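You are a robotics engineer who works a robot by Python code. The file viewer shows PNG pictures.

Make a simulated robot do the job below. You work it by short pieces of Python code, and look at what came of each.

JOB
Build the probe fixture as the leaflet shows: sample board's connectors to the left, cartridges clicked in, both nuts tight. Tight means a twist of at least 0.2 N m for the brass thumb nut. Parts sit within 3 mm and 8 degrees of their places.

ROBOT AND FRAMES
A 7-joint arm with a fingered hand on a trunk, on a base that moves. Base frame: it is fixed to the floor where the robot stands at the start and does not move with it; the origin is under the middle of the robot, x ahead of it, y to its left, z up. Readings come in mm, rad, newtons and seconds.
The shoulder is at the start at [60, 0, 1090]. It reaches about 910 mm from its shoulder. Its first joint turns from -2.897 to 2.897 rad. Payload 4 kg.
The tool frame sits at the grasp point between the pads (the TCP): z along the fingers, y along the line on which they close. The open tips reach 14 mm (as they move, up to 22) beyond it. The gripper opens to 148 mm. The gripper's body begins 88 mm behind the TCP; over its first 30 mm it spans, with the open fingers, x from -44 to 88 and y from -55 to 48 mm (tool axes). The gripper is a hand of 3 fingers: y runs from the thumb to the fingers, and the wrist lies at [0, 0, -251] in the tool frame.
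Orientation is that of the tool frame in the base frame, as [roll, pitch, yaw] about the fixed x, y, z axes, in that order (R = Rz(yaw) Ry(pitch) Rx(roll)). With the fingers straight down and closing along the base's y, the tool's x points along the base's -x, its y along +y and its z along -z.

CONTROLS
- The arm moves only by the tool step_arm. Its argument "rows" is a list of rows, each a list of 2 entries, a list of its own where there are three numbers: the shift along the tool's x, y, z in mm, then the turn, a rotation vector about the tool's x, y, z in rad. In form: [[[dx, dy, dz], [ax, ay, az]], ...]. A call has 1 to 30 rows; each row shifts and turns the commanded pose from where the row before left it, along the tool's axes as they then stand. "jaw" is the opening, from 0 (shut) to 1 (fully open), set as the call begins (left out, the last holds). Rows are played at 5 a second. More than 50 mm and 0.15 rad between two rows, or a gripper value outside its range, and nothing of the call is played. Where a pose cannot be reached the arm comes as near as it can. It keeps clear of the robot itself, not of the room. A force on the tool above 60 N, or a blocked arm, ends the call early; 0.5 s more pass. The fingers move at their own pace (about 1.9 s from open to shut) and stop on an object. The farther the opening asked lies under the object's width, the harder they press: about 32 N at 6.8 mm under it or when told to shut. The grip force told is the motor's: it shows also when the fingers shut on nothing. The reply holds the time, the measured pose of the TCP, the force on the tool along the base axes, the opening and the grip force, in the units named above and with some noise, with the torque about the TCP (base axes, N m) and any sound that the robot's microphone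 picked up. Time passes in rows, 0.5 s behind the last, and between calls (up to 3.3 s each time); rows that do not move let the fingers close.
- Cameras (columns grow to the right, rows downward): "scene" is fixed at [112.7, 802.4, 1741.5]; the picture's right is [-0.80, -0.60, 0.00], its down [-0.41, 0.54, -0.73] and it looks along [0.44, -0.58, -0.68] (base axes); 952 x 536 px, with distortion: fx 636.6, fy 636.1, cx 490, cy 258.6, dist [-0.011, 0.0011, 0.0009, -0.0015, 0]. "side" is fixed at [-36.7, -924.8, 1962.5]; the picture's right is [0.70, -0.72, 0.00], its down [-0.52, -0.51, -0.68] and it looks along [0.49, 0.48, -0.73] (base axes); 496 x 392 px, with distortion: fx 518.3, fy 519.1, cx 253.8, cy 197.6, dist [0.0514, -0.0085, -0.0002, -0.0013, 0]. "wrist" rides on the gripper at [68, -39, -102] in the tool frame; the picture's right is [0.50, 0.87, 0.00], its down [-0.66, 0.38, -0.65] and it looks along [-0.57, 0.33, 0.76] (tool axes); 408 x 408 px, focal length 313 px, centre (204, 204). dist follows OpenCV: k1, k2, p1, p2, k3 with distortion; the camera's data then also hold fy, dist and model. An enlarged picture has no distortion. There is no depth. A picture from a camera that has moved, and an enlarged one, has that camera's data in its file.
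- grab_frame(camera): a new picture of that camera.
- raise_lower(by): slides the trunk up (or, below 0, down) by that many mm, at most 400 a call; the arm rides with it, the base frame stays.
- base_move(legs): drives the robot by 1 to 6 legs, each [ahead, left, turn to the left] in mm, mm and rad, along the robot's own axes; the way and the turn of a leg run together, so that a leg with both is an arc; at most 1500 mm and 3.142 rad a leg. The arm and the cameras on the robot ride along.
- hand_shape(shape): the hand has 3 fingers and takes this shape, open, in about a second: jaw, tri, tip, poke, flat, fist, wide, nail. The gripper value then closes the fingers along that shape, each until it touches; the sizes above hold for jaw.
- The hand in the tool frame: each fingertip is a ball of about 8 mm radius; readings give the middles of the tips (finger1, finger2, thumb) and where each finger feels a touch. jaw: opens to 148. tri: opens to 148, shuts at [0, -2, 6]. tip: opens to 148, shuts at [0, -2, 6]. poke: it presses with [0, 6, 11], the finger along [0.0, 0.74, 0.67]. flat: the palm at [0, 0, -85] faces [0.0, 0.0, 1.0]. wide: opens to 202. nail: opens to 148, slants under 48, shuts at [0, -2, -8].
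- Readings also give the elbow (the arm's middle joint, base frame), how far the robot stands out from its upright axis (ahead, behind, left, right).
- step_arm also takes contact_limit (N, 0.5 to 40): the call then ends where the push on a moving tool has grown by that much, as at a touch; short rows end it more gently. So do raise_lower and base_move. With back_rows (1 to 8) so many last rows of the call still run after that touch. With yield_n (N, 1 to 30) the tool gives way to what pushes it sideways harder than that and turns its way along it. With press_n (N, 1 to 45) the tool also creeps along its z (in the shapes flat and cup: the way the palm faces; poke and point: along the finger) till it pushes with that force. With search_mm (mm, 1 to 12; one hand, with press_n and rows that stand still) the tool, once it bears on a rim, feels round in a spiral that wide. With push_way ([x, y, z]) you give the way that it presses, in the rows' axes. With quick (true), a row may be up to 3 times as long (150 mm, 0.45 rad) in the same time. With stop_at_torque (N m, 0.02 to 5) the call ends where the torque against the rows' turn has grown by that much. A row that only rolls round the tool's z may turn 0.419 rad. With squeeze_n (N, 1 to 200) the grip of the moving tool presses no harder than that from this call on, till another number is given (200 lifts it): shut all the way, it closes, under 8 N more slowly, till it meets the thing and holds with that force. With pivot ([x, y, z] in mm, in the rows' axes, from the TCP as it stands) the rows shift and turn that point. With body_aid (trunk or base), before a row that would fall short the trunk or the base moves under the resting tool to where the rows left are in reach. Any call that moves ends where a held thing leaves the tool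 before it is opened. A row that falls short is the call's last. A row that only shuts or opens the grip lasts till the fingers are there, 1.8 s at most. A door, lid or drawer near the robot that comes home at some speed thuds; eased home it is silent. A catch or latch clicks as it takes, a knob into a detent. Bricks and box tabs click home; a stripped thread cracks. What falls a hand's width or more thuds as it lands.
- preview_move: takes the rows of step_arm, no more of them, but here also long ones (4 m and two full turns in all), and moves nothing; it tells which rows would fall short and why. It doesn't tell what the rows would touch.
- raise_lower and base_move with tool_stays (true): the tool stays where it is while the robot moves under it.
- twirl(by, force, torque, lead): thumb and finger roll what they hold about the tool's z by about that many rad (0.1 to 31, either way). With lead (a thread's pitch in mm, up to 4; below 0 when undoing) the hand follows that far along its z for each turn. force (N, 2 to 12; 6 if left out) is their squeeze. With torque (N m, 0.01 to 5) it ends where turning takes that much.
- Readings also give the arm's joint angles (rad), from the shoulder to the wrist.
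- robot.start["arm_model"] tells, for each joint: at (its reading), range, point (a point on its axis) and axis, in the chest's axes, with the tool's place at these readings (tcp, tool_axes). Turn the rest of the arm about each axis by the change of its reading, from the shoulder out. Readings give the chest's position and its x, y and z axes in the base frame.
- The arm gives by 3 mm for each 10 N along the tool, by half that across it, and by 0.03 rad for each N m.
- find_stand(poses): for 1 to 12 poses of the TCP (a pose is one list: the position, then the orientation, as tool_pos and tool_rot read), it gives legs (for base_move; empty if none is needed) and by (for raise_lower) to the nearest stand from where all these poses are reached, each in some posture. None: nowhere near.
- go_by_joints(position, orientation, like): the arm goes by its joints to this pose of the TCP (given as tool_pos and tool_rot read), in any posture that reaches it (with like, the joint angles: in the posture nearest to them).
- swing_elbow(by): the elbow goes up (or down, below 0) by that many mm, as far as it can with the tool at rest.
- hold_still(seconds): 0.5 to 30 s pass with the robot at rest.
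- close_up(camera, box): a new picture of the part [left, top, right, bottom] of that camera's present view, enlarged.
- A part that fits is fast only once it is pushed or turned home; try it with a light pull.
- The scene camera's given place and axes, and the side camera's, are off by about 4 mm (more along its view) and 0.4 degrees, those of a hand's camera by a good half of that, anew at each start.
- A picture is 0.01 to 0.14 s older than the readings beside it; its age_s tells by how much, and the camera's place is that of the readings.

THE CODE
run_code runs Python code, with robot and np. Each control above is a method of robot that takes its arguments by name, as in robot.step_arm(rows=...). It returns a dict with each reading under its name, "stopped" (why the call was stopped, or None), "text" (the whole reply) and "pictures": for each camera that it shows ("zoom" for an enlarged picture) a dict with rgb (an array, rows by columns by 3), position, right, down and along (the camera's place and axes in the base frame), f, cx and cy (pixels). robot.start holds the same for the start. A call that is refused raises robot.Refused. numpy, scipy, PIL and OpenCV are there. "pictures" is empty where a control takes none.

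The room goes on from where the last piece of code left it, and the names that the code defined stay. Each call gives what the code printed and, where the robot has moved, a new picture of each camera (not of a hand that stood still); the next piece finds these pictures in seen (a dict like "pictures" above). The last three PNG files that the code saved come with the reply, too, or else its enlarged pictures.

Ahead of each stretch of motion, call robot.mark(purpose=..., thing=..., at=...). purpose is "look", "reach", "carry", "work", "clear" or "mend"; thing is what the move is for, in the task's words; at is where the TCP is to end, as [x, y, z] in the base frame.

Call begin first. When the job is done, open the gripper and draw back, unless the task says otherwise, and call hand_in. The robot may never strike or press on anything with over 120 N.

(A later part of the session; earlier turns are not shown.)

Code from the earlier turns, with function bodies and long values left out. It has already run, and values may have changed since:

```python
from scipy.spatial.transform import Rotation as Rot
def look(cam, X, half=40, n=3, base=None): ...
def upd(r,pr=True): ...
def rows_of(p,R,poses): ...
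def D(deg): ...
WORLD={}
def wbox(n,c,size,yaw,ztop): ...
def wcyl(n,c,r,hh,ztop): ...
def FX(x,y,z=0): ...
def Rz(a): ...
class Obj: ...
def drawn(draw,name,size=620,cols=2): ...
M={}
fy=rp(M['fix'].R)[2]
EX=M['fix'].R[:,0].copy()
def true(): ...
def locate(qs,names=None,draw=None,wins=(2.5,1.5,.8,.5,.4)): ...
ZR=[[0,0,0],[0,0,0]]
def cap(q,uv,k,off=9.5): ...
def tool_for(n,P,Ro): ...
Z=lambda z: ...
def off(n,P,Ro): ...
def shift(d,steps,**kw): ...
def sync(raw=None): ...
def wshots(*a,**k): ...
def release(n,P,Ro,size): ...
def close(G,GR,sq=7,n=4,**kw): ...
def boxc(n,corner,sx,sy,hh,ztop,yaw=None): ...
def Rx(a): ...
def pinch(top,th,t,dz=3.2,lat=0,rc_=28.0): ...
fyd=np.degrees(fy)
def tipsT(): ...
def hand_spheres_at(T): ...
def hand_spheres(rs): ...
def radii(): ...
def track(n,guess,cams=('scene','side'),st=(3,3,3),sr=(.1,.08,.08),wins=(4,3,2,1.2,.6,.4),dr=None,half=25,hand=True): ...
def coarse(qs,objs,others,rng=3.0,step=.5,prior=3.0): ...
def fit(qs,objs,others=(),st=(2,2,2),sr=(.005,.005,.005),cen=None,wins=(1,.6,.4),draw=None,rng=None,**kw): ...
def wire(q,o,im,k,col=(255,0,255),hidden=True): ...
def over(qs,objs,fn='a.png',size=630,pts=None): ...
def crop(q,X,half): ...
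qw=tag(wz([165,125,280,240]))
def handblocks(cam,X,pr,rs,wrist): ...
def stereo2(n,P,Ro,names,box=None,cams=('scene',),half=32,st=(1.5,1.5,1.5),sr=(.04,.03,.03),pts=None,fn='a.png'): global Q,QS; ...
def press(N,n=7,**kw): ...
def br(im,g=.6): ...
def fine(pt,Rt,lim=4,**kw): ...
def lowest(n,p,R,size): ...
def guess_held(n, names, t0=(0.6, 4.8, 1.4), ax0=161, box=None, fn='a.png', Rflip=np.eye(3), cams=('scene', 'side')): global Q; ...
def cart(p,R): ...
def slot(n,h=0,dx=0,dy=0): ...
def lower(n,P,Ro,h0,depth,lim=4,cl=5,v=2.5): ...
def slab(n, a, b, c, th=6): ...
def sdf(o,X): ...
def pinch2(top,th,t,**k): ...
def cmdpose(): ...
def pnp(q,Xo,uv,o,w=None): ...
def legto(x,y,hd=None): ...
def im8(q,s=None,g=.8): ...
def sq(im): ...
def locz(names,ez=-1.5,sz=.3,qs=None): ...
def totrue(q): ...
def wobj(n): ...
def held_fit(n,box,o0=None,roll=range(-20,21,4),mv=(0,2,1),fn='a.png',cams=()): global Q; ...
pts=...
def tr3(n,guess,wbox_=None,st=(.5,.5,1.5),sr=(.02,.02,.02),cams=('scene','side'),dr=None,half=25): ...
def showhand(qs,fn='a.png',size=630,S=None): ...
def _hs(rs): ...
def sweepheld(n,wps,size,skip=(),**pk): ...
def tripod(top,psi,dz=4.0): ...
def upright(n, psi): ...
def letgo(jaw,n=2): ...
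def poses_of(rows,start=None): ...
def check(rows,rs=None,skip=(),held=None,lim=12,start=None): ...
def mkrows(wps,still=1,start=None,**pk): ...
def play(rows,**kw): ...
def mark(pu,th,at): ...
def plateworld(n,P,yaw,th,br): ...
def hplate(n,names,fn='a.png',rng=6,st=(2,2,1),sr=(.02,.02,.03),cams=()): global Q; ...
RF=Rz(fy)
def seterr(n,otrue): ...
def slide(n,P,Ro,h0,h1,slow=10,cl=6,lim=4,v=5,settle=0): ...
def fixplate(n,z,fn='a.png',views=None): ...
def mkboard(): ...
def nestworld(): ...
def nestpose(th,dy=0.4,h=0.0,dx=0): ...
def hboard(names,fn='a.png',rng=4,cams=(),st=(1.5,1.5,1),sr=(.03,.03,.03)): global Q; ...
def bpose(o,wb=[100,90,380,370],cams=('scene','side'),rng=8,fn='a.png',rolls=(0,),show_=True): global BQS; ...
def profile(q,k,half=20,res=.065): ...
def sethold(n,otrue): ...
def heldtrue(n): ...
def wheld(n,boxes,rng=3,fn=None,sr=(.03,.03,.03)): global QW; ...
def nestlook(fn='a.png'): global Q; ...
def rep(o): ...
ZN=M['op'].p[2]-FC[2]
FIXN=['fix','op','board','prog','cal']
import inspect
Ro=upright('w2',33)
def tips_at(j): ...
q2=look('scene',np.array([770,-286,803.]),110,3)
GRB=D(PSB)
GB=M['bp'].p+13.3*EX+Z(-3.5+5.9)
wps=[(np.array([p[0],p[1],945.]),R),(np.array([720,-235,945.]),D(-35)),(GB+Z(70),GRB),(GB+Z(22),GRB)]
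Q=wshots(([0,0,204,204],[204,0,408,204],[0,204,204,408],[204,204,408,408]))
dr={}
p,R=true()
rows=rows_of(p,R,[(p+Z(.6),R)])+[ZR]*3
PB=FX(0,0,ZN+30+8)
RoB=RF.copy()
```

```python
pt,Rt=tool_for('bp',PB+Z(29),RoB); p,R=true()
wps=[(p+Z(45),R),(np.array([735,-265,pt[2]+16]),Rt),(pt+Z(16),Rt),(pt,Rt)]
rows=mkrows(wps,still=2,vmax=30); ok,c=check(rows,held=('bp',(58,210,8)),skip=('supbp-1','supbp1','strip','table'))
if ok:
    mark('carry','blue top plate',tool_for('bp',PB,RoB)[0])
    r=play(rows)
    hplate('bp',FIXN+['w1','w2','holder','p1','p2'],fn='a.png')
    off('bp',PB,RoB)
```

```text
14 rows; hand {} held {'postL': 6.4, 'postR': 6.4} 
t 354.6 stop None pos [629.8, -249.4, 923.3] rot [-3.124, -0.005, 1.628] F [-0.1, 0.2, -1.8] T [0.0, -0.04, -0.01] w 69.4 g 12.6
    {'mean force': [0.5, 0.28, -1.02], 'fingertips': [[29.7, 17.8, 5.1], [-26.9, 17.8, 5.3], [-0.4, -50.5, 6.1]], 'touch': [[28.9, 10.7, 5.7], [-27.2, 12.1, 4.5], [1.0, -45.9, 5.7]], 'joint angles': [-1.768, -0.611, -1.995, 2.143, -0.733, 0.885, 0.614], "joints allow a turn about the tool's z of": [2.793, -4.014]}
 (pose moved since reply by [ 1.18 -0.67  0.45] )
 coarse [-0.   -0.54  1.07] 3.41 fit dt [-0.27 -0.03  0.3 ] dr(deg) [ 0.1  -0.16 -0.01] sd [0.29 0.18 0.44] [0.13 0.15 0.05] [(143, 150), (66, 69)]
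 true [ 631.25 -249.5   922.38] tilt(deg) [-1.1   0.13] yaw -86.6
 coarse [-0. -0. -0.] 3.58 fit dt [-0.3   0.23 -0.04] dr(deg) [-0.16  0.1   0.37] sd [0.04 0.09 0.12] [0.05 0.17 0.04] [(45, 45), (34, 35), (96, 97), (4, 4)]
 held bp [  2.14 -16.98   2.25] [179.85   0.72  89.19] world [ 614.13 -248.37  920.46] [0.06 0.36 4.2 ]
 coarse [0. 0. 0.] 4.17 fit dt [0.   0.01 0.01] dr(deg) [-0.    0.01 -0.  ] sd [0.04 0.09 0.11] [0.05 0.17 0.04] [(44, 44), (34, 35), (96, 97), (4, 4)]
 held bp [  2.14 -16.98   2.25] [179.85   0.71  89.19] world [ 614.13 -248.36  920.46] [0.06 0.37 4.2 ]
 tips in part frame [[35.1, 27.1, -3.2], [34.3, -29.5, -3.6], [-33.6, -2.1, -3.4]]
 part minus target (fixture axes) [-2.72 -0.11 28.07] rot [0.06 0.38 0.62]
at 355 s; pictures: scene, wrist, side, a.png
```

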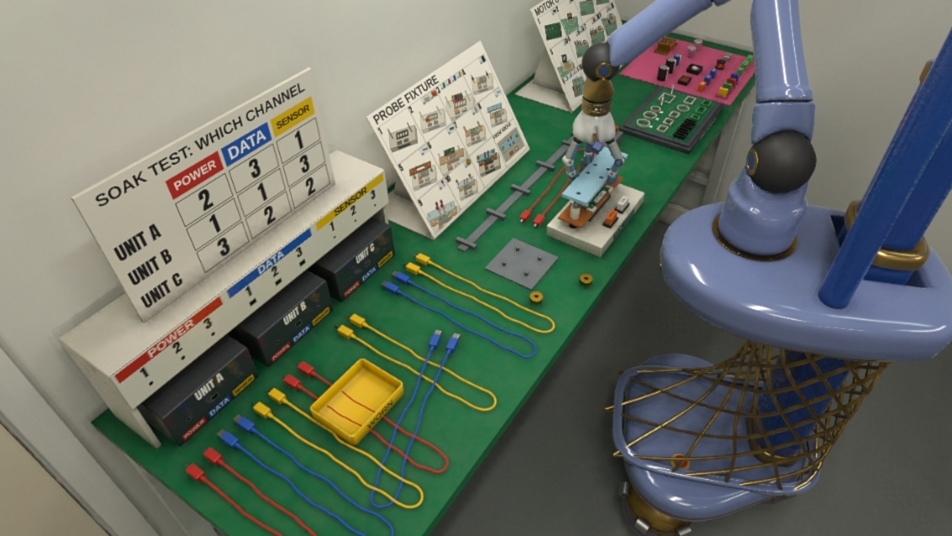

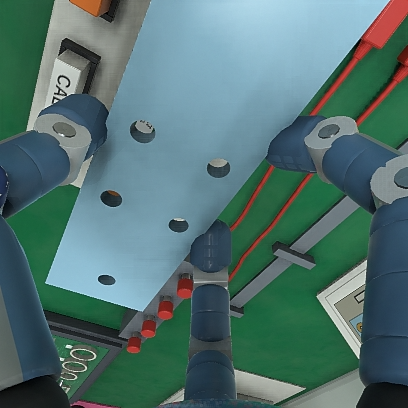

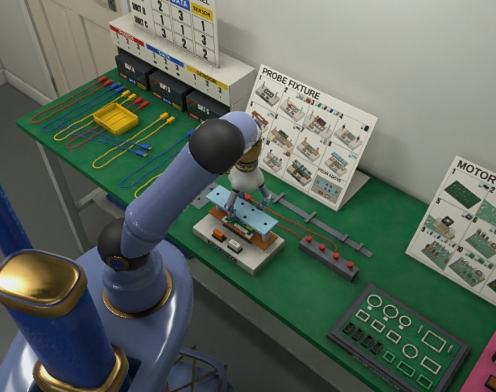

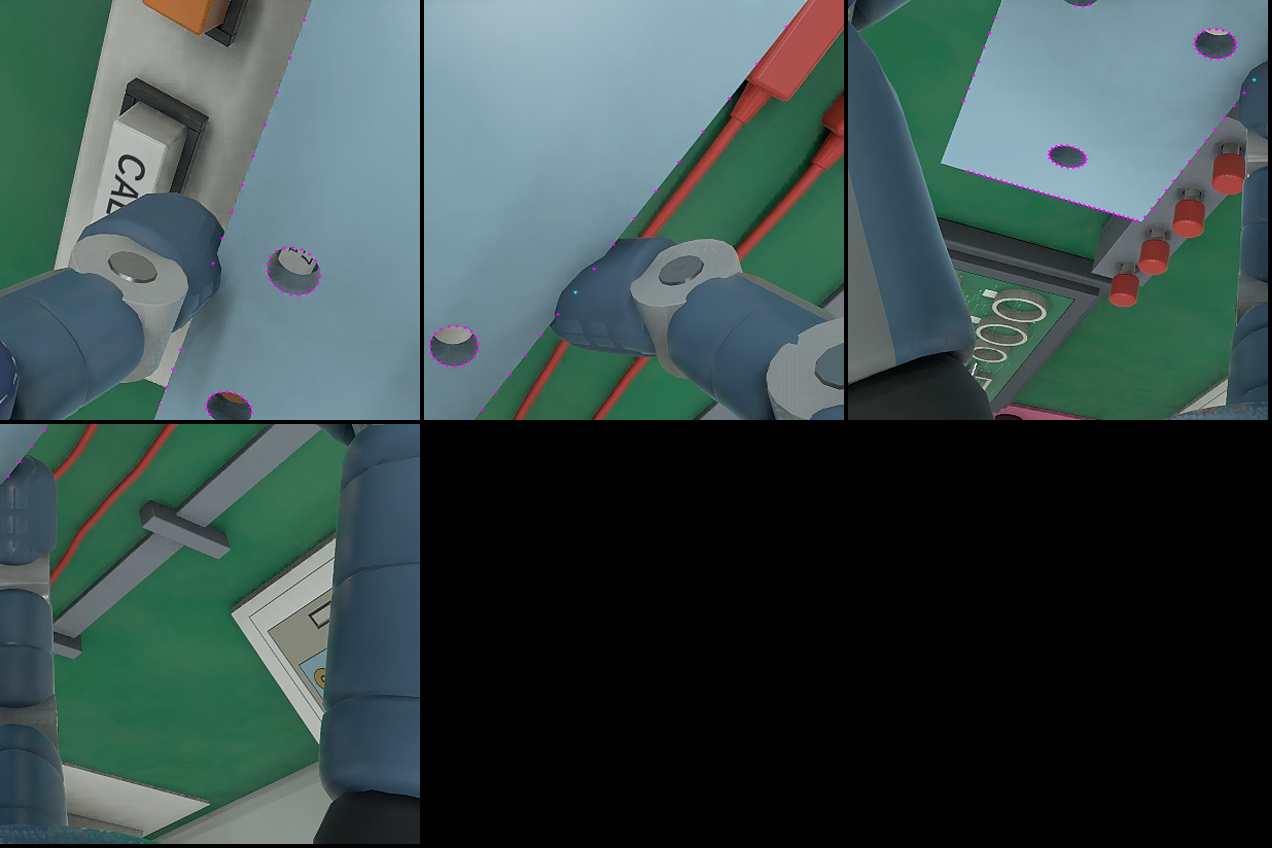

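```python
o2=fixplate('bp',91,fn='a.png',views=[('scene',FX(0,60,80),45),('scene',FX(0,-60,80),45),('side',FX(0,-75,80),40),('side',FX(0,70,80),40)])
print((o2.p-PB)@RF,np.degrees(Rot.from_matrix(RF.T@o2.R).as_rotvec()))
# check static fixture registration in the same views
qs=[look('scene',FX(0,40,10),70,3),look('side',FX(-20,-40,10),70,3)]
for q in qs: q['pr']=true(); q['rs']=radii()
Rd,t=fit(qs,[M[k] for k in ('fix','op','prog','cal')],[o2,M['w1'],M['w2']],st=(1,1,1),sr=(.003,.003,.003),wins=(1,.6,.4,.3))
```

```text
coarse [-0.36  0.    0.  ] 4.11 fit dt [ 0.17 -0.07 -0.24] dr(deg) [ 0.02 -0.19  0.  ] sd [0.03 0.04 0.04] [0.03 0.08 0.03] [(258, 267), (260, 267), (236, 236), (209, 212)]
[-2.91 -0.17 27.83] [0.06 0.18 0.62]
 coarse [0. 0. 0.] 3.11 fit dt [-0.1   0.18  0.09] dr(deg) [-0.06 -0.04  0.05] sd [0.04 0.05 0.05] [0.04 0.06 0.03] [(775, 823), (807, 877)]
at 355 s; pictures: a.png
```

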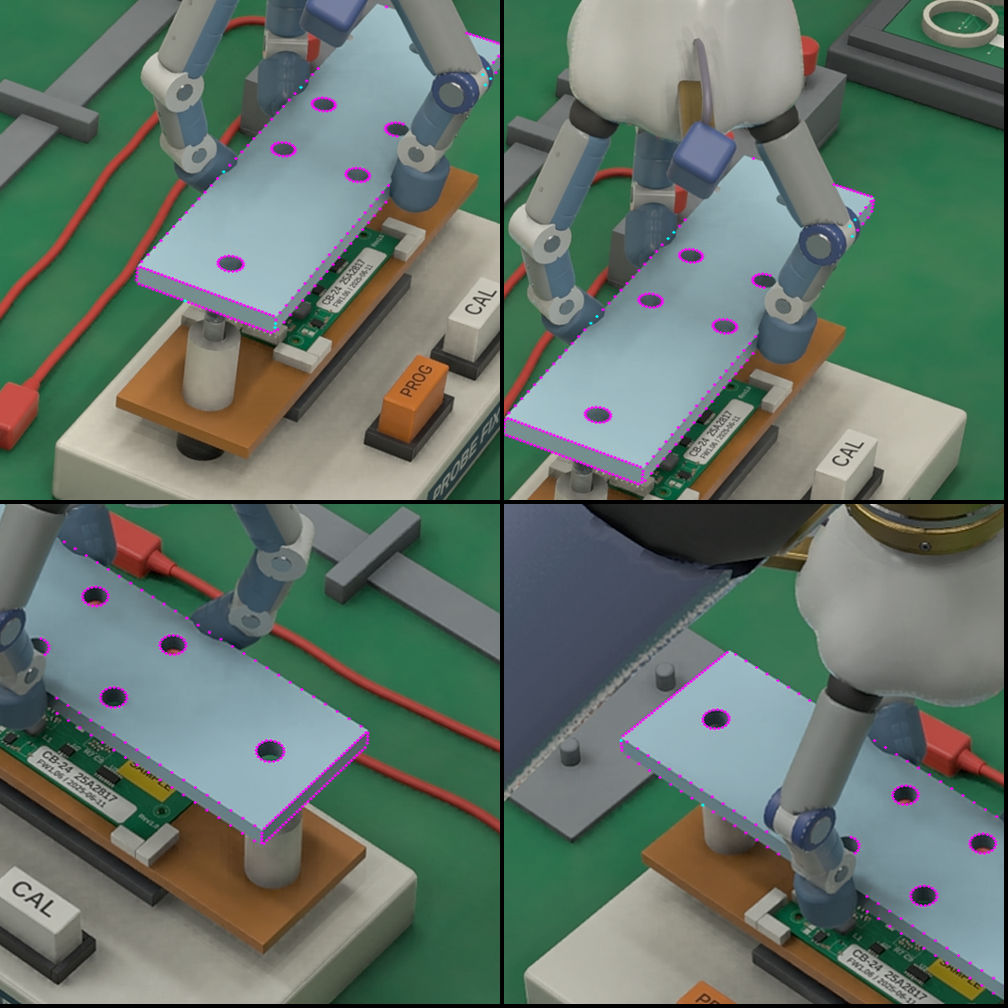

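```python
seterr('bp',o2)
pt,Rt=tool_for('bp',PB+Z(24.5),RoB); p,R=true()
r=upd(robot.step_arm(rows=rows_of(p,R,[(pt+Z(1.5),Rt),(pt,Rt)]),contact_limit=6))
sync()
V4=[('scene',FX(0,60,80),45),('side',FX(0,-75,80),40),('side',FX(0,70,80),40)]
o2=fixplate('bp',88,fn='a.png',views=V4); seterr('bp',o2); off('bp',PB,RoB)
```

```text
t 355.3 stop None pos [634.3, -249.4, 918.3] rot [-3.124, -0.005, 1.62] F [-0.1, -0.2, -1.5] T [0.0, -0.02, 0.01] w 69.4 g 12.3
    {'fingertips': [[29.7, 17.8, 5.1], [-26.9, 17.8, 5.3], [-0.4, -50.5, 6.1]], 'touch': [[28.9, 10.9, 4.6], [-26.8, 12.0, 4.6], [-0.7, -46.2, 6.3]], 'joint angles': [-1.784, -0.621, -2.009, 2.135, -0.74, 0.883, 0.627], "joints allow a turn about the tool's z of": [2.618, -4.014]}
 (pose moved since reply by [-0.54 -0.84  2.16] )
 coarse [0.71 0.   1.07] 4.07 fit dt [ 0.09  0.15 -0.08] dr(deg) [ 0.19 -0.03  0.08] sd [0.04 0.04 0.04] [0.03 0.1  0.04] [(262, 267), (238, 240), (204, 208)]
 part minus target (fixture axes) [ 0.69 -0.23 25.53] rot [0.07 0.14 0.06]
at 355 s; pictures: scene, wrist, side, a.png
```

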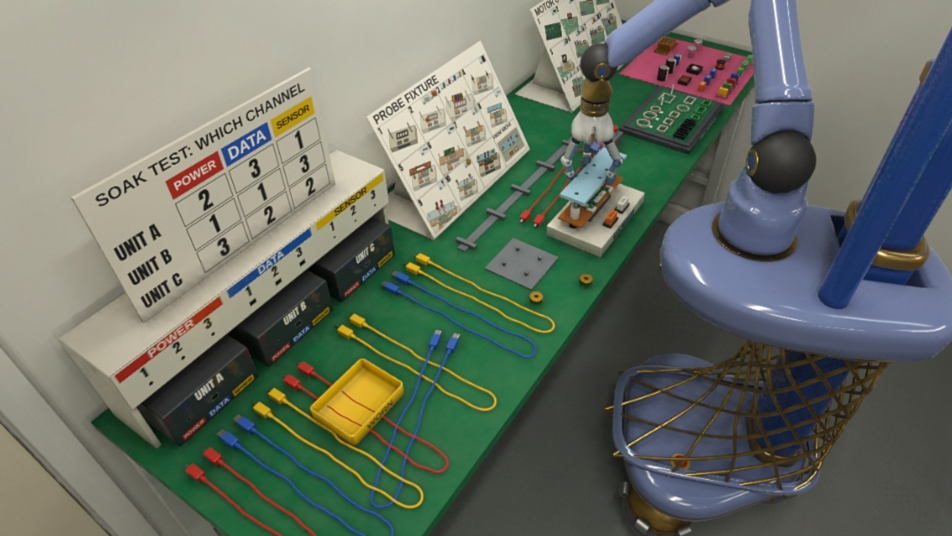

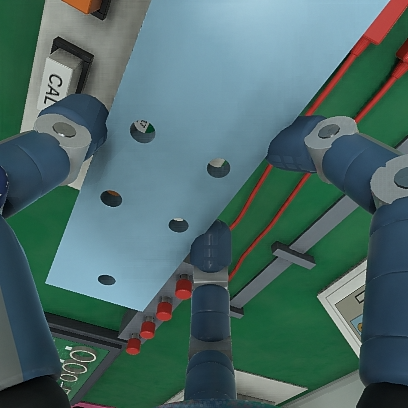

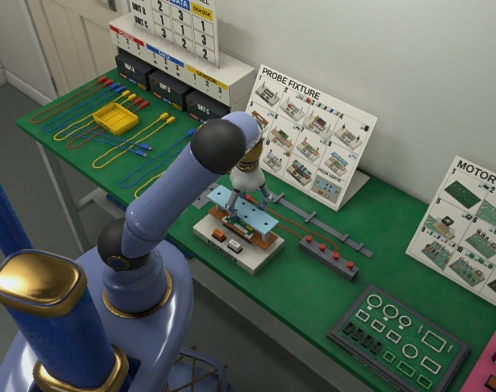

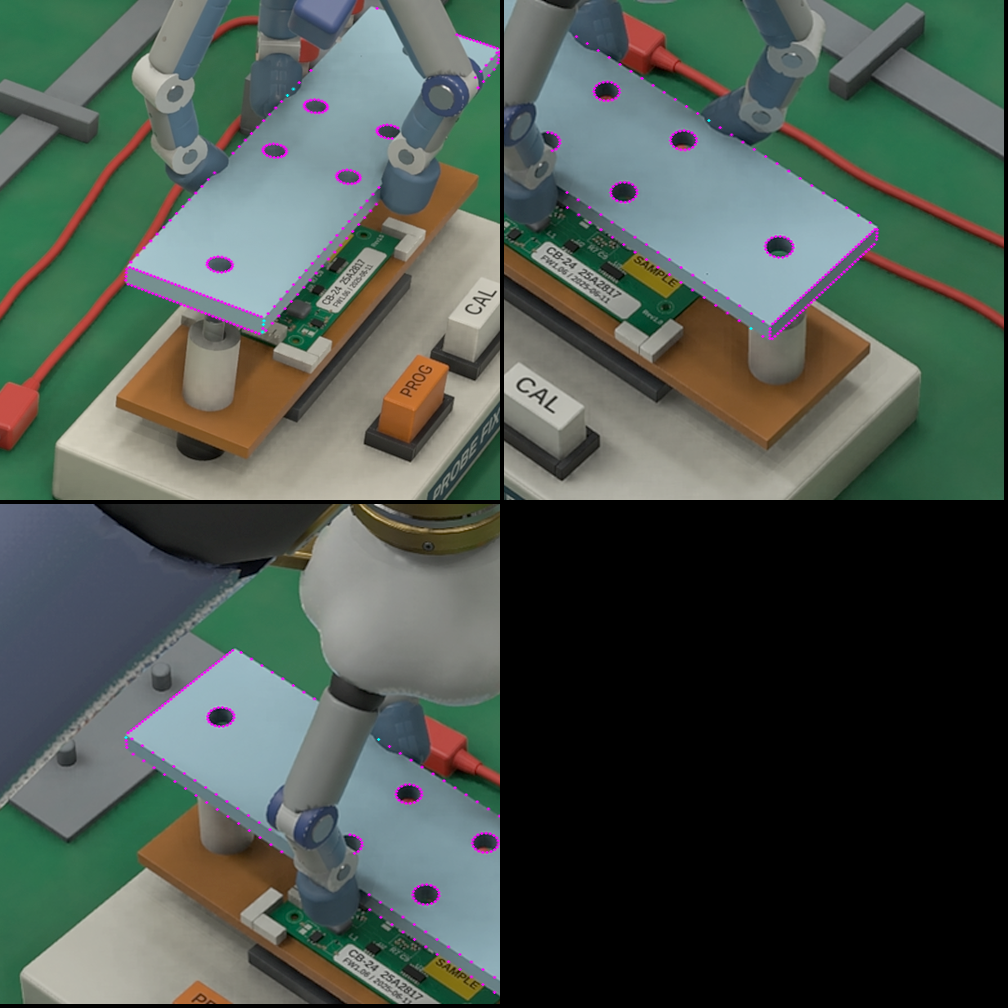

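```python
r=slide('bp',PB,RoB,24.5,0.3,slow=7.5,cl=7,v=3.5,settle=1)
sync()
V4=[('scene',FX(0,60,55),45),('side',FX(0,-75,55),40),('side',FX(0,70,55),40)]
o2=fixplate('bp',63,fn='a.png',views=V4); seterr('bp',o2); off('bp',PB,RoB)
```

```text
t 357.8 stop stopped in row 10: the force on the tool changed by as much as was asked; the commanded pose now lies on the row's line, as far along as the tool got pos [632.6, -249.0, 902.2] rot [-3.124, -0.005, 1.62] F [0.3, -0.1, -0.6] T [0.01, 0.0, -0.03] w 69.7 g 12.0
    {'fingertips': [[29.1, 16.5, 5.4], [-26.9, 17.8, 5.3], [-0.4, -50.5, 6.1]], 'touch': [[29.4, 11.2, 4.2], [-27.8, 12.0, 5.4], [-0.2, -45.6, 6.2]], 'joint angles': [-1.817, -0.649, -2.054, 2.15, -0.787, 0.845, 0.661], "joints allow a turn about the tool's z of": [2.618, -4.014], 'stopped in row 10': "the force on the tool changed by as much as was asked; the commanded pose now lies on the row's line, as far along as the tool got"}
 (pose moved since reply by [ 1.69 -0.24 -0.19] )
 coarse [-2.14 -0.71  0.71] 3.86 fit dt [ 0.04 -0.11 -0.02] dr(deg) [ 0.22 -0.14 -0.13] sd [0.04 0.04 0.05] [0.03 0.1  0.04] [(252, 259), (227, 227), (202, 204)]
 part minus target (fixture axes) [-0.85  0.04  7.81] rot [0.52 0.09 0.06]
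at 358 s; pictures: scene, wrist, side, a.png
```

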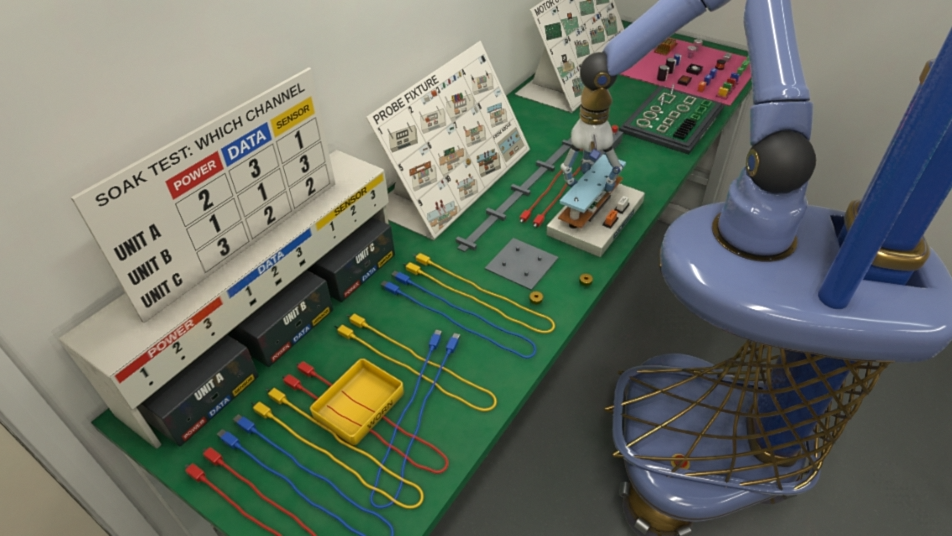

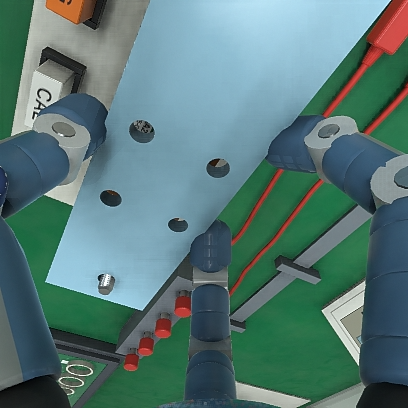

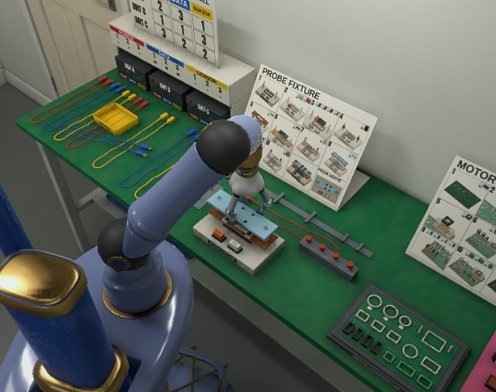

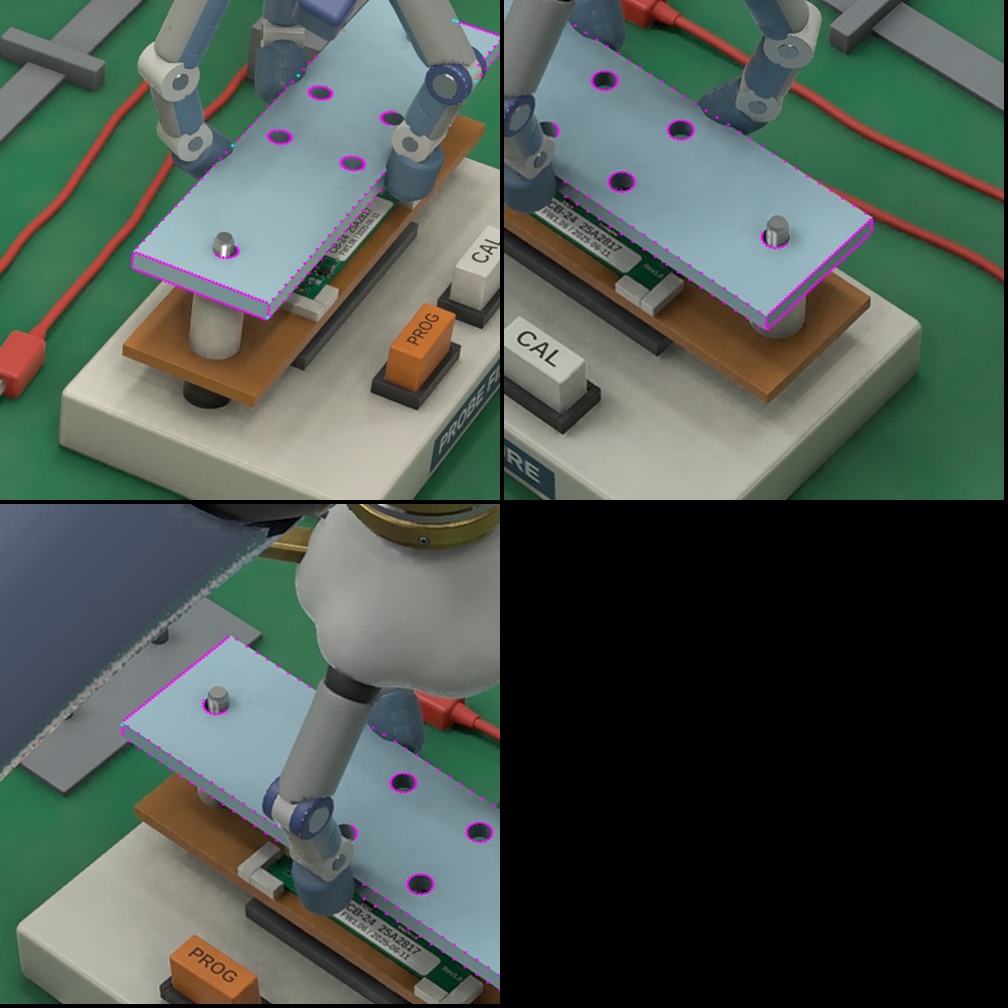

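```python
r=slide('bp',PB-0.1*EX,RoB,7.6,0.3,slow=7.5,cl=8,v=2.5,settle=1)
sync()
o2=fixplate('bp',63,fn='a.png',views=V4); seterr('bp',o2); off('bp',PB,RoB)
```

```text
t 359.1 stop None pos [634.9, -250.0, 893.7] rot [-3.133, 0.005, 1.618] F [0.5, -0.8, 1.2] T [0.0, 0.06, 0.03] w 69.7 g 12.6
    {'fingertips': [[29.1, 16.5, 5.4], [-26.9, 17.8, 5.3], [-0.4, -50.5, 6.1]], 'touch': [[28.7, 10.9, 4.7], [-27.0, 11.8, 6.0], [0.2, -46.8, 6.2]], 'joint angles': [-1.841, -0.656, -2.082, 2.159, -0.82, 0.822, 0.693], "joints allow a turn about the tool's z of": [2.618, -4.014]}
 (pose moved since reply by [-0.8   0.61  0.12] )
 coarse [1.43 0.   1.07] 4.01 fit dt [ 0.03 -0.22  0.1 ] dr(deg) [-0.07  0.12  0.14] sd [0.04 0.04 0.05] [0.03 0.11 0.04] [(252, 255), (225, 226), (194, 195)]
 part minus target (fixture axes) [ 0.44 -0.35  0.58] rot [-0.24 -0.36  0.11]
at 359 s; pictures: scene, wrist, side, a.png
```

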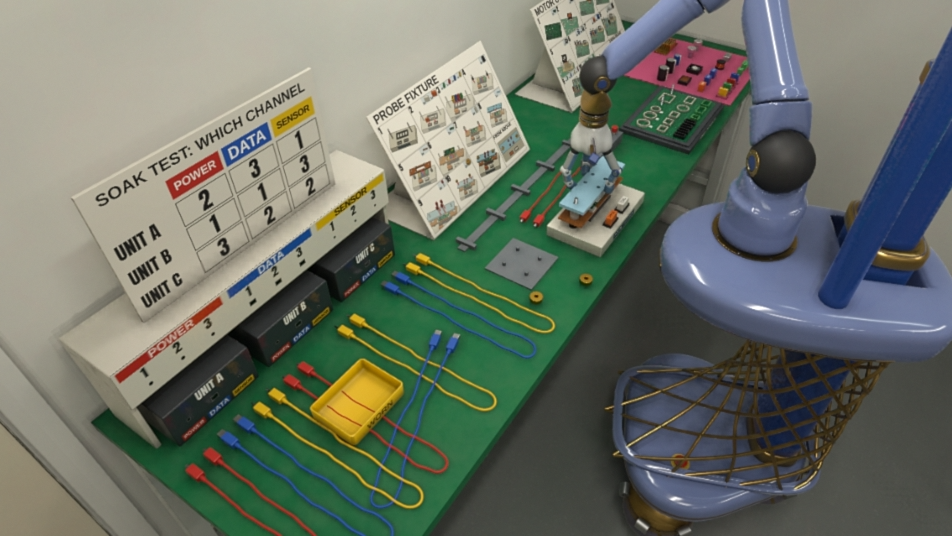

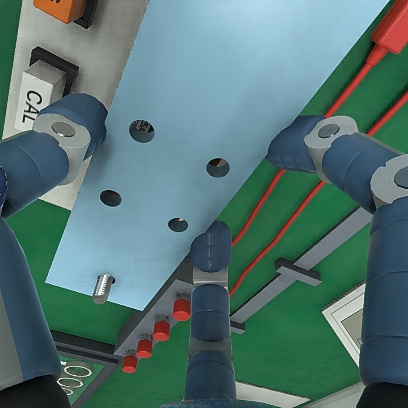

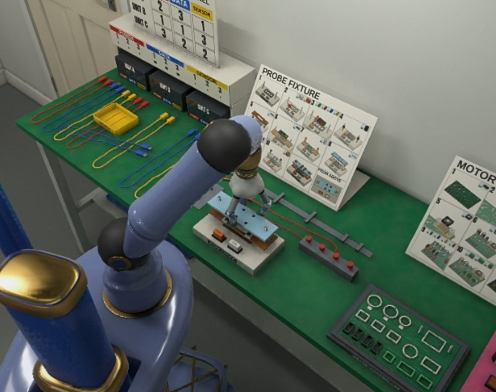

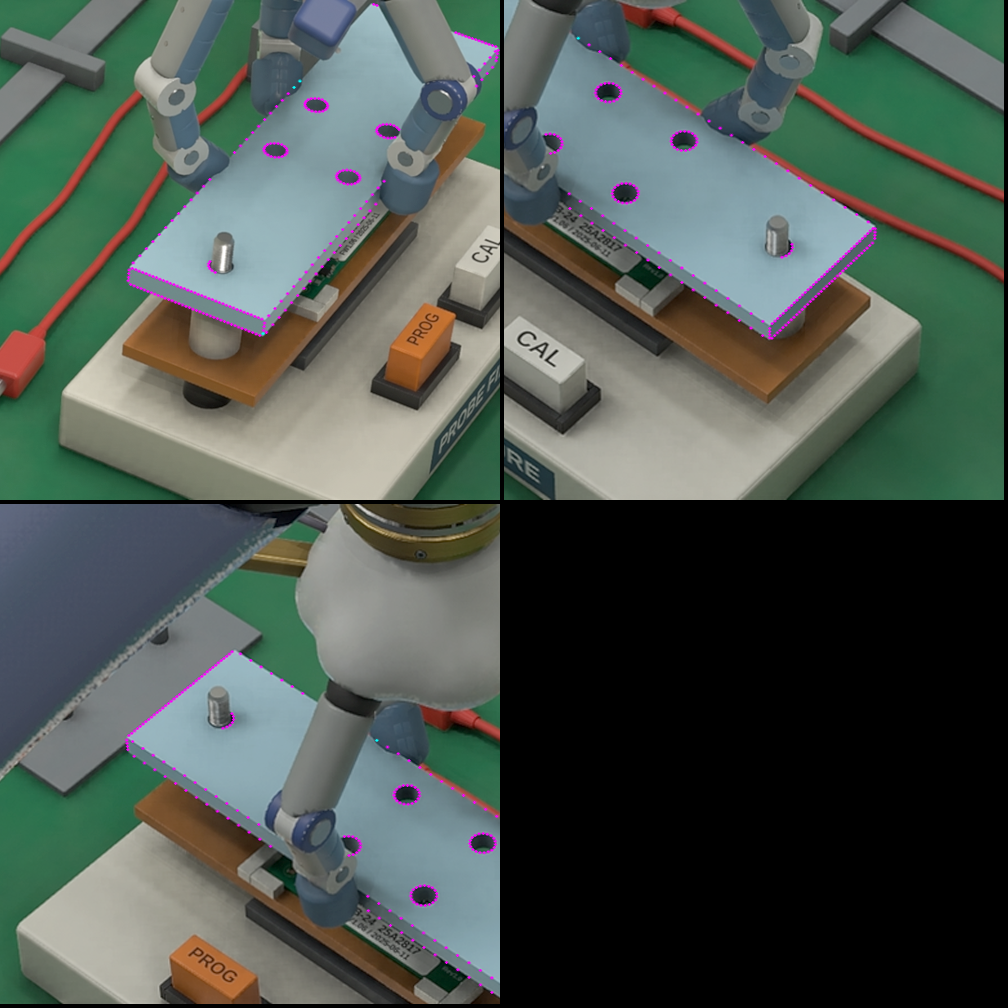

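```python
print(vars(M['p1'])); print(vars(M['n1'])); print(vars(M['holder'])['boxes'])
z=robot.close_up(camera='wrist',box=[115,285,205,375])
z=robot.close_up(camera='side',box=[290,220,373,286])
z=robot.close_up(camera='scene',box=[400,170,520,238])
```

```text
{'p': array([ 712.64, -412.39,  849.75]), 'R': array([[ 1., -0., -0.],
       [ 0.,  1.,  0.],
       [ 0., -0.,  1.]]), 'boxes': [], 'cyls': [(array([0., 0.]), 8, -14, -0.6, True)], 'segs': [], 'circ': [(array([ 0. ,  0. , -0.4]), 7.6)]}
{'p': array([511.06, -53.11, 814.46]), 'R': array([[ 1., -0.,  0.],
       [ 0.,  1., -0.],
       [-0.,  0.,  1.]]), 'boxes': [], 'cyls': [(array([0., 0.]), 13.7, -11, -0.5, False)], 'segs': [], 'circ': [(array([0., 0., 0.]), 4.5)]}
[(array([  0.,   0., -36.]), array([15., 85., 14.]))]
at 359 s; pictures: 2270_zoom.png, 2271_zoom.png, 2272_zoom.png
```

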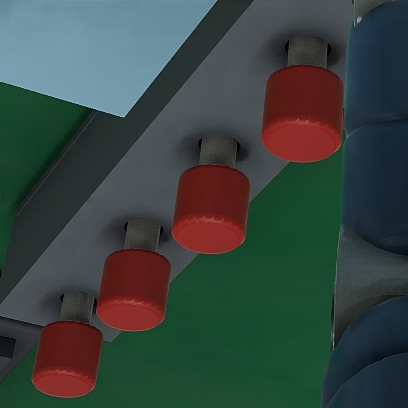

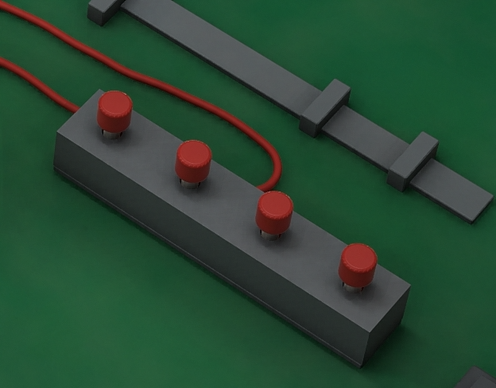

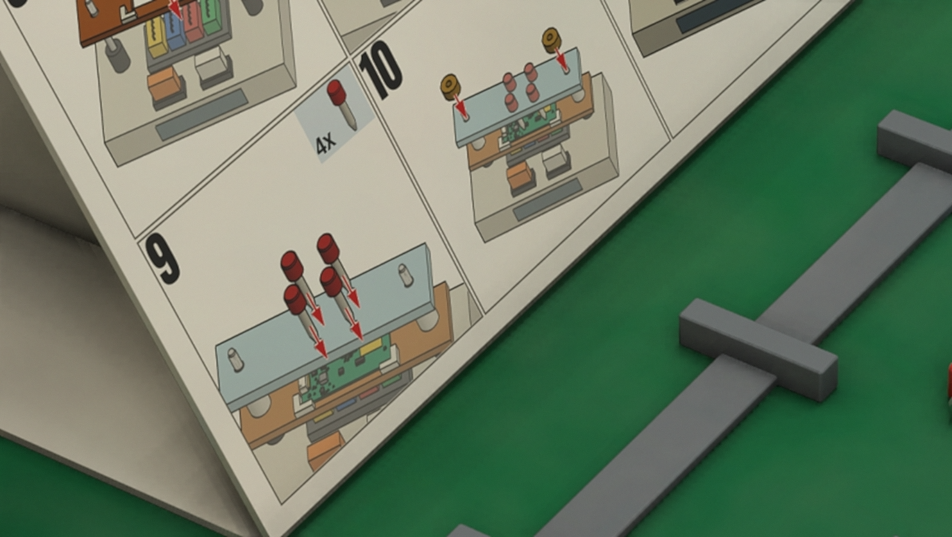

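```python
mark('clear','blue top plate',true()[0]+Z(45))
letgo(0.66,2)
release('bp',PB+RF@np.array([.4,-.35,0]),RoB,[58,210,8])
sync(); p,R=true()
PSP=fyd-90+15
G,GR=tripod(M['p1'].p,PSP,4.5)
w1=(np.array([p[0],p[1],932.]),R); w2=(np.array([p[0]+12,p[1]-25,940.]),Rz(.04)@R)
rows=mkrows([w1,w2],still=0,v1=20); print(check(rows,rs=tipsT()))
print(tipsT(), ((p+tipsT()@R.T)-M['bp'].p)@RF)
rows2=mkrows([(np.array([G[0]-12,G[1]+20,935.]),GR),(G+Z(45),GR),(G+Z(16),GR)],still=1,start=w2,v0=20); 
for j in (.6,.4,.18): print(check(rows2,rs=tips_at(j),start=w2))
```

```text
t 360.9 stop None pos [634.7, -250.0, 893.7] rot [-3.131, 0.005, 1.618] F [-0.7, 0.0, 0.1] T [0.03, 0.01, -0.01] w 98.9 g 0.0
    {'mean force': [0.08, 0.26, 0.13], 'fingertips': [[49.0, 28.0, 5.7], [-48.1, 28.5, 5.9], [-0.9, -56.8, 6.4]], 'joint angles': [-1.841, -0.656, -2.082, 2.159, -0.819, 0.824, 0.693], "joints allow a turn about the tool's z of": [2.618, -4.014]}
 (pose moved since reply by [-0.74  0.69  0.02] )
4 rows; hand {'bp': (4.3, 'th')} held {} 
(True, 4.3)
[[ 49.   28.    5.7]
 [-48.1  28.5   5.9]
 [ -0.9 -56.8   6.4]] [[ 45.41  46.39  -3.35]
 [ 44.75 -50.71  -3.36]
 [-39.98  -2.5   -3.39]]
9 rows; hand {} held {} 
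(True, 99)
9 rows; hand {} held {} 
(True, 99)
9 rows; hand {'p1': (10.0, 'f1')} held {} 
(True, 10.0)
at 361 s; pictures: scene, wrist, side
```

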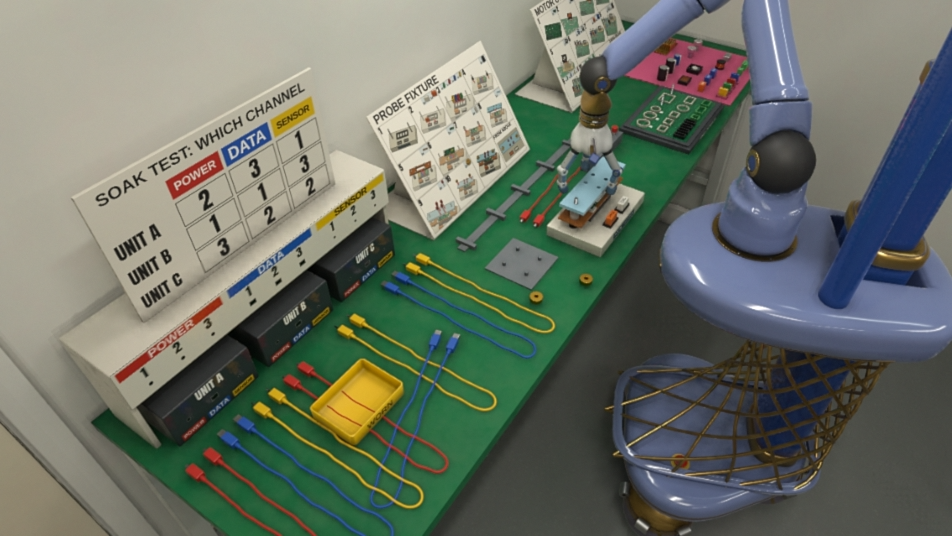

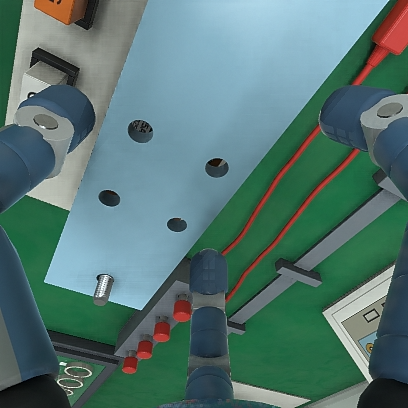

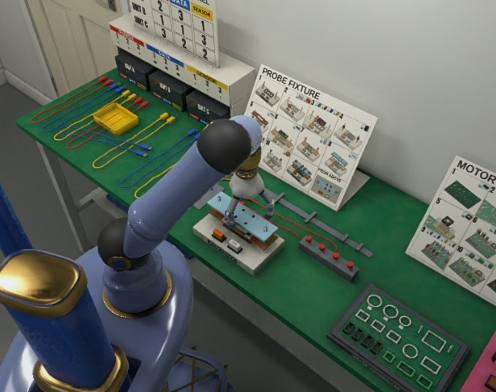

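```python
w1=(np.array([p[0]-2,p[1],932.]),R)
rows=mkrows([(p+np.array([-2,0,6]),R),w1,w2],still=0,v1=20)
r=play(rows)
mark('reach','red probe',G)
rows2=mkrows([(np.array([G[0]-12,G[1]+20,935.]),GR),(G+Z(45),GR),(G+Z(15),GR)],still=1,v0=20)
r=play(rows2,jaw=0.18)
def handfix(names,box=[130,80,290,240],fn='a.png',full=True):
    global Q
    Q=wshots(([0,0,204,204],[204,0,408,204],[0,204,204,408],[204,204,408,408],box))
    dr={}; locate(Q,names,draw=dr,wins=(1.5,1,.6,.4)); drawn(dr,fn,420,3)
handfix(['holder','p1','p2','p3','p4']); print((true()[0]-G))
```

```text
t 362.1 stop None pos [645.0, -273.0, 938.7] rot [-3.136, 0.004, 1.652] F [-0.3, -0.4, -0.5] T [0.01, -0.04, -0.04] w 98.4 g 0.0
    {'fingertips': [[49.0, 28.0, 5.7], [-48.8, 27.8, 6.5], [-0.9, -56.8, 6.4]], 'joint angles': [-1.698, -0.613, -1.96, 2.091, -0.726, 0.939, 0.517], "joints allow a turn about the tool's z of": [2.793, -3.84]}
t 364.1 stop None pos [712.9, -412.2, 866.3] rot [-3.132, 0.007, 1.898] F [-0.5, 0.2, 0.2] T [0.0, -0.01, -0.03] w 26.7 g 0.1
    {'fingertips': [[17.8, 11.1, 6.5], [-17.4, 11.2, 5.8], [-0.5, -20.9, 5.5]], 'joint angles': [-1.66, -0.956, -2.129, 1.761, -0.97, 1.016, 0.044], "joints allow a turn about the tool's z of": [3.142, -3.142]}
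 (pose moved since reply by [ 0.01 -1.79 -0.94] )
 coarse [-0.   -0.54  0.54] 3.49 fit dt [ 0.13 -0.31 -0.62] dr(deg) [-0.06 -0.01  0.03] sd [0.17 0.12 0.3 ] [0.13 0.21 0.08] [(18, 18), (23, 24), (79, 85), (83, 85)]
 true [ 712.79 -413.15  865.45] tilt(deg) [-0.29 -0.65] yaw -71.25
[ 0.14 -0.76 14.4 ]
at 364 s; pictures: scene, wrist, side, a.png
```

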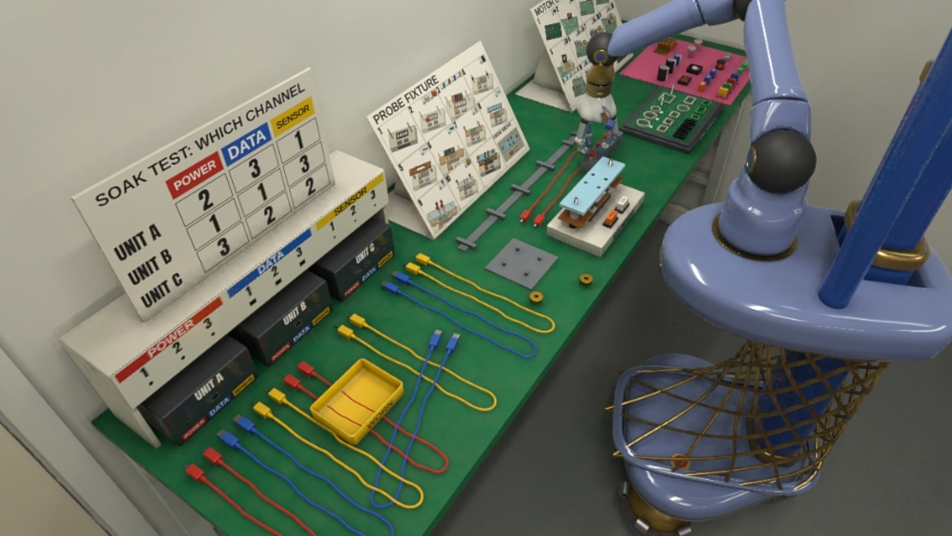

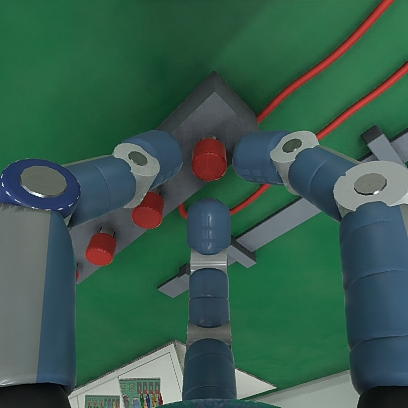

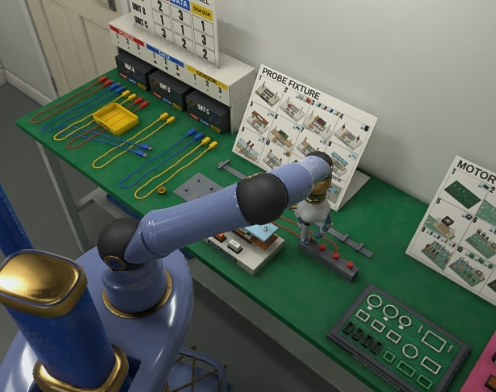

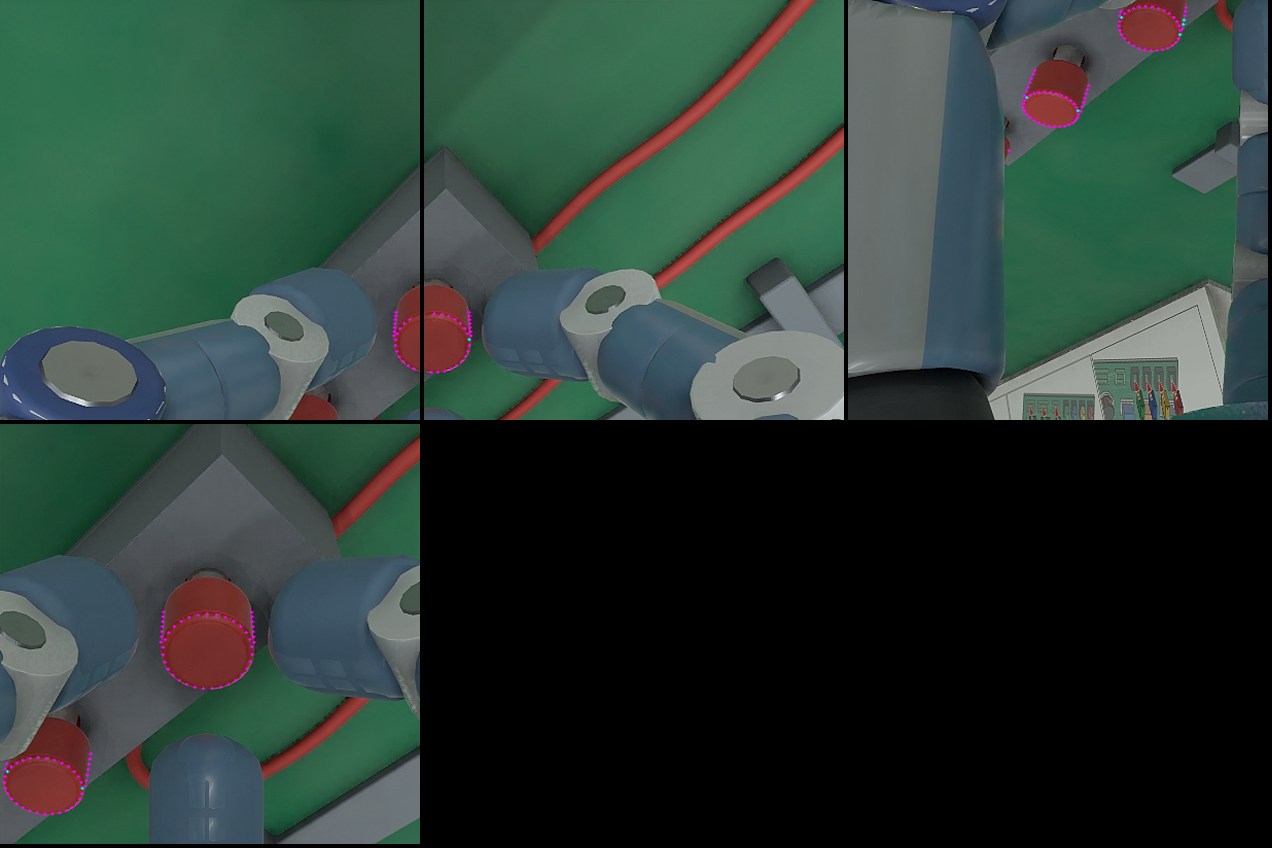

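```python
qs=[look('scene',FX(0,50,55),45,3),look('scene',FX(0,-50,55),45,3),look('side',FX(0,-75,55),40,3)]
for q in qs: q['pr']=true(); q['rs']=radii()
dr={}; Rd,t=fit(qs[:2]+[qs[2]],[M['bp']],[M[k] for k in M if k!='bp'],st=(1,1,1),sr=(.006,.006,.006),wins=(1,.6,.4,.3),draw=dr); ob=M['bp'].moved(Rd@M['bp'].p+t,Rd@M['bp'].R)
print((ob.p-FX(0,0,0))@RF,np.degrees(Rot.from_matrix(RF.T@ob.R).as_rotvec())); drawn(dr,'b.png',420,3)
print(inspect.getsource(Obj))
qw=totrue(Q[-1]); q2=look('side',M['p2'].p-Z(10),30,3); q3=look('scene',M['p1'].p-Z(10),30,3)
def ring(c,r,n=36): return np.array([[c[0]+r*np.cos(a),c[1]+r*np.sin(a),c[2]] for a in np.linspace(0,2*np.pi,n,endpoint=False)])
pts=np.vstack([ring(M[k].p-Z(d),rr) for k in('p1','p2','p3') for d,rr in((12,8),(21,4.6))])
over([qw,q2],[],'a.png',630,pts=pts)
```

```text
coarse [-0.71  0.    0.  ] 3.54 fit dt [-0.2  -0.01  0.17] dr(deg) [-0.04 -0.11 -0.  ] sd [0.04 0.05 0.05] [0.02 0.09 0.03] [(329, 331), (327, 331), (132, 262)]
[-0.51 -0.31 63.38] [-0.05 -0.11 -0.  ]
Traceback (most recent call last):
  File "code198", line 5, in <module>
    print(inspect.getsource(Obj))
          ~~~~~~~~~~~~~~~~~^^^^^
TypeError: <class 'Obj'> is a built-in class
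at 364 s; pictures: b.png
```

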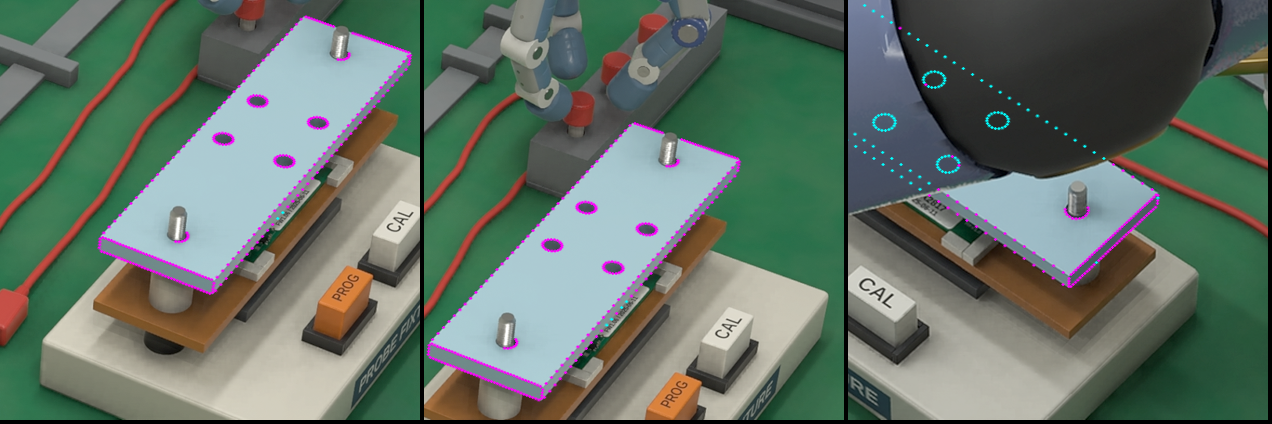

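```python
M['bp']=M['bp'].moved(ob.p,RF); wbox('bp',ob.p,[58,210,8],fy,ob.p[2])
qw=totrue(Q[-1]); q2=crop(look('side',M['p3'].p-Z(10),30,3),M['p3'].p-Z(10),35); q3=look('scene',M['p1'].p-Z(10),30,3)
def ring(c,r,n=36): return np.array([[c[0]+r*np.cos(a),c[1]+r*np.sin(a),c[2]] for a in np.linspace(0,2*np.pi,n,endpoint=False)])
pts=np.vstack([ring(M[k].p-Z(d),rr) for k in('p1','p2','p3') for d,rr in((0,7.6),(14,8),(21,4.6))])
over([qw,q2],[],'a.png',630,pts=pts)
```

```text
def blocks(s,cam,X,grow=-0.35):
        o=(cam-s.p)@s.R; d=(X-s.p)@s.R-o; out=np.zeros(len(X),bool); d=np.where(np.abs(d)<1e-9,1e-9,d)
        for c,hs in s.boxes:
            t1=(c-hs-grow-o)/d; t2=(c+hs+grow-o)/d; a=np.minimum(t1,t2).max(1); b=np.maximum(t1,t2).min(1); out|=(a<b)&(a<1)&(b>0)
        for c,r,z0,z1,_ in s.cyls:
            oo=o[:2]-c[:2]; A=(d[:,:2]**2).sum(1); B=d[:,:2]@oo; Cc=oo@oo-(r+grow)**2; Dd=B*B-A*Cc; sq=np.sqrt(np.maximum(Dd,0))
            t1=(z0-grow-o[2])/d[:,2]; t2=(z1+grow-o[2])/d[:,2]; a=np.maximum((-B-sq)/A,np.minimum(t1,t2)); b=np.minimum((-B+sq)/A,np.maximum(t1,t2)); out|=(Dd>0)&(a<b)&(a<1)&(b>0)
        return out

at 364 s; pictures: a.png
```

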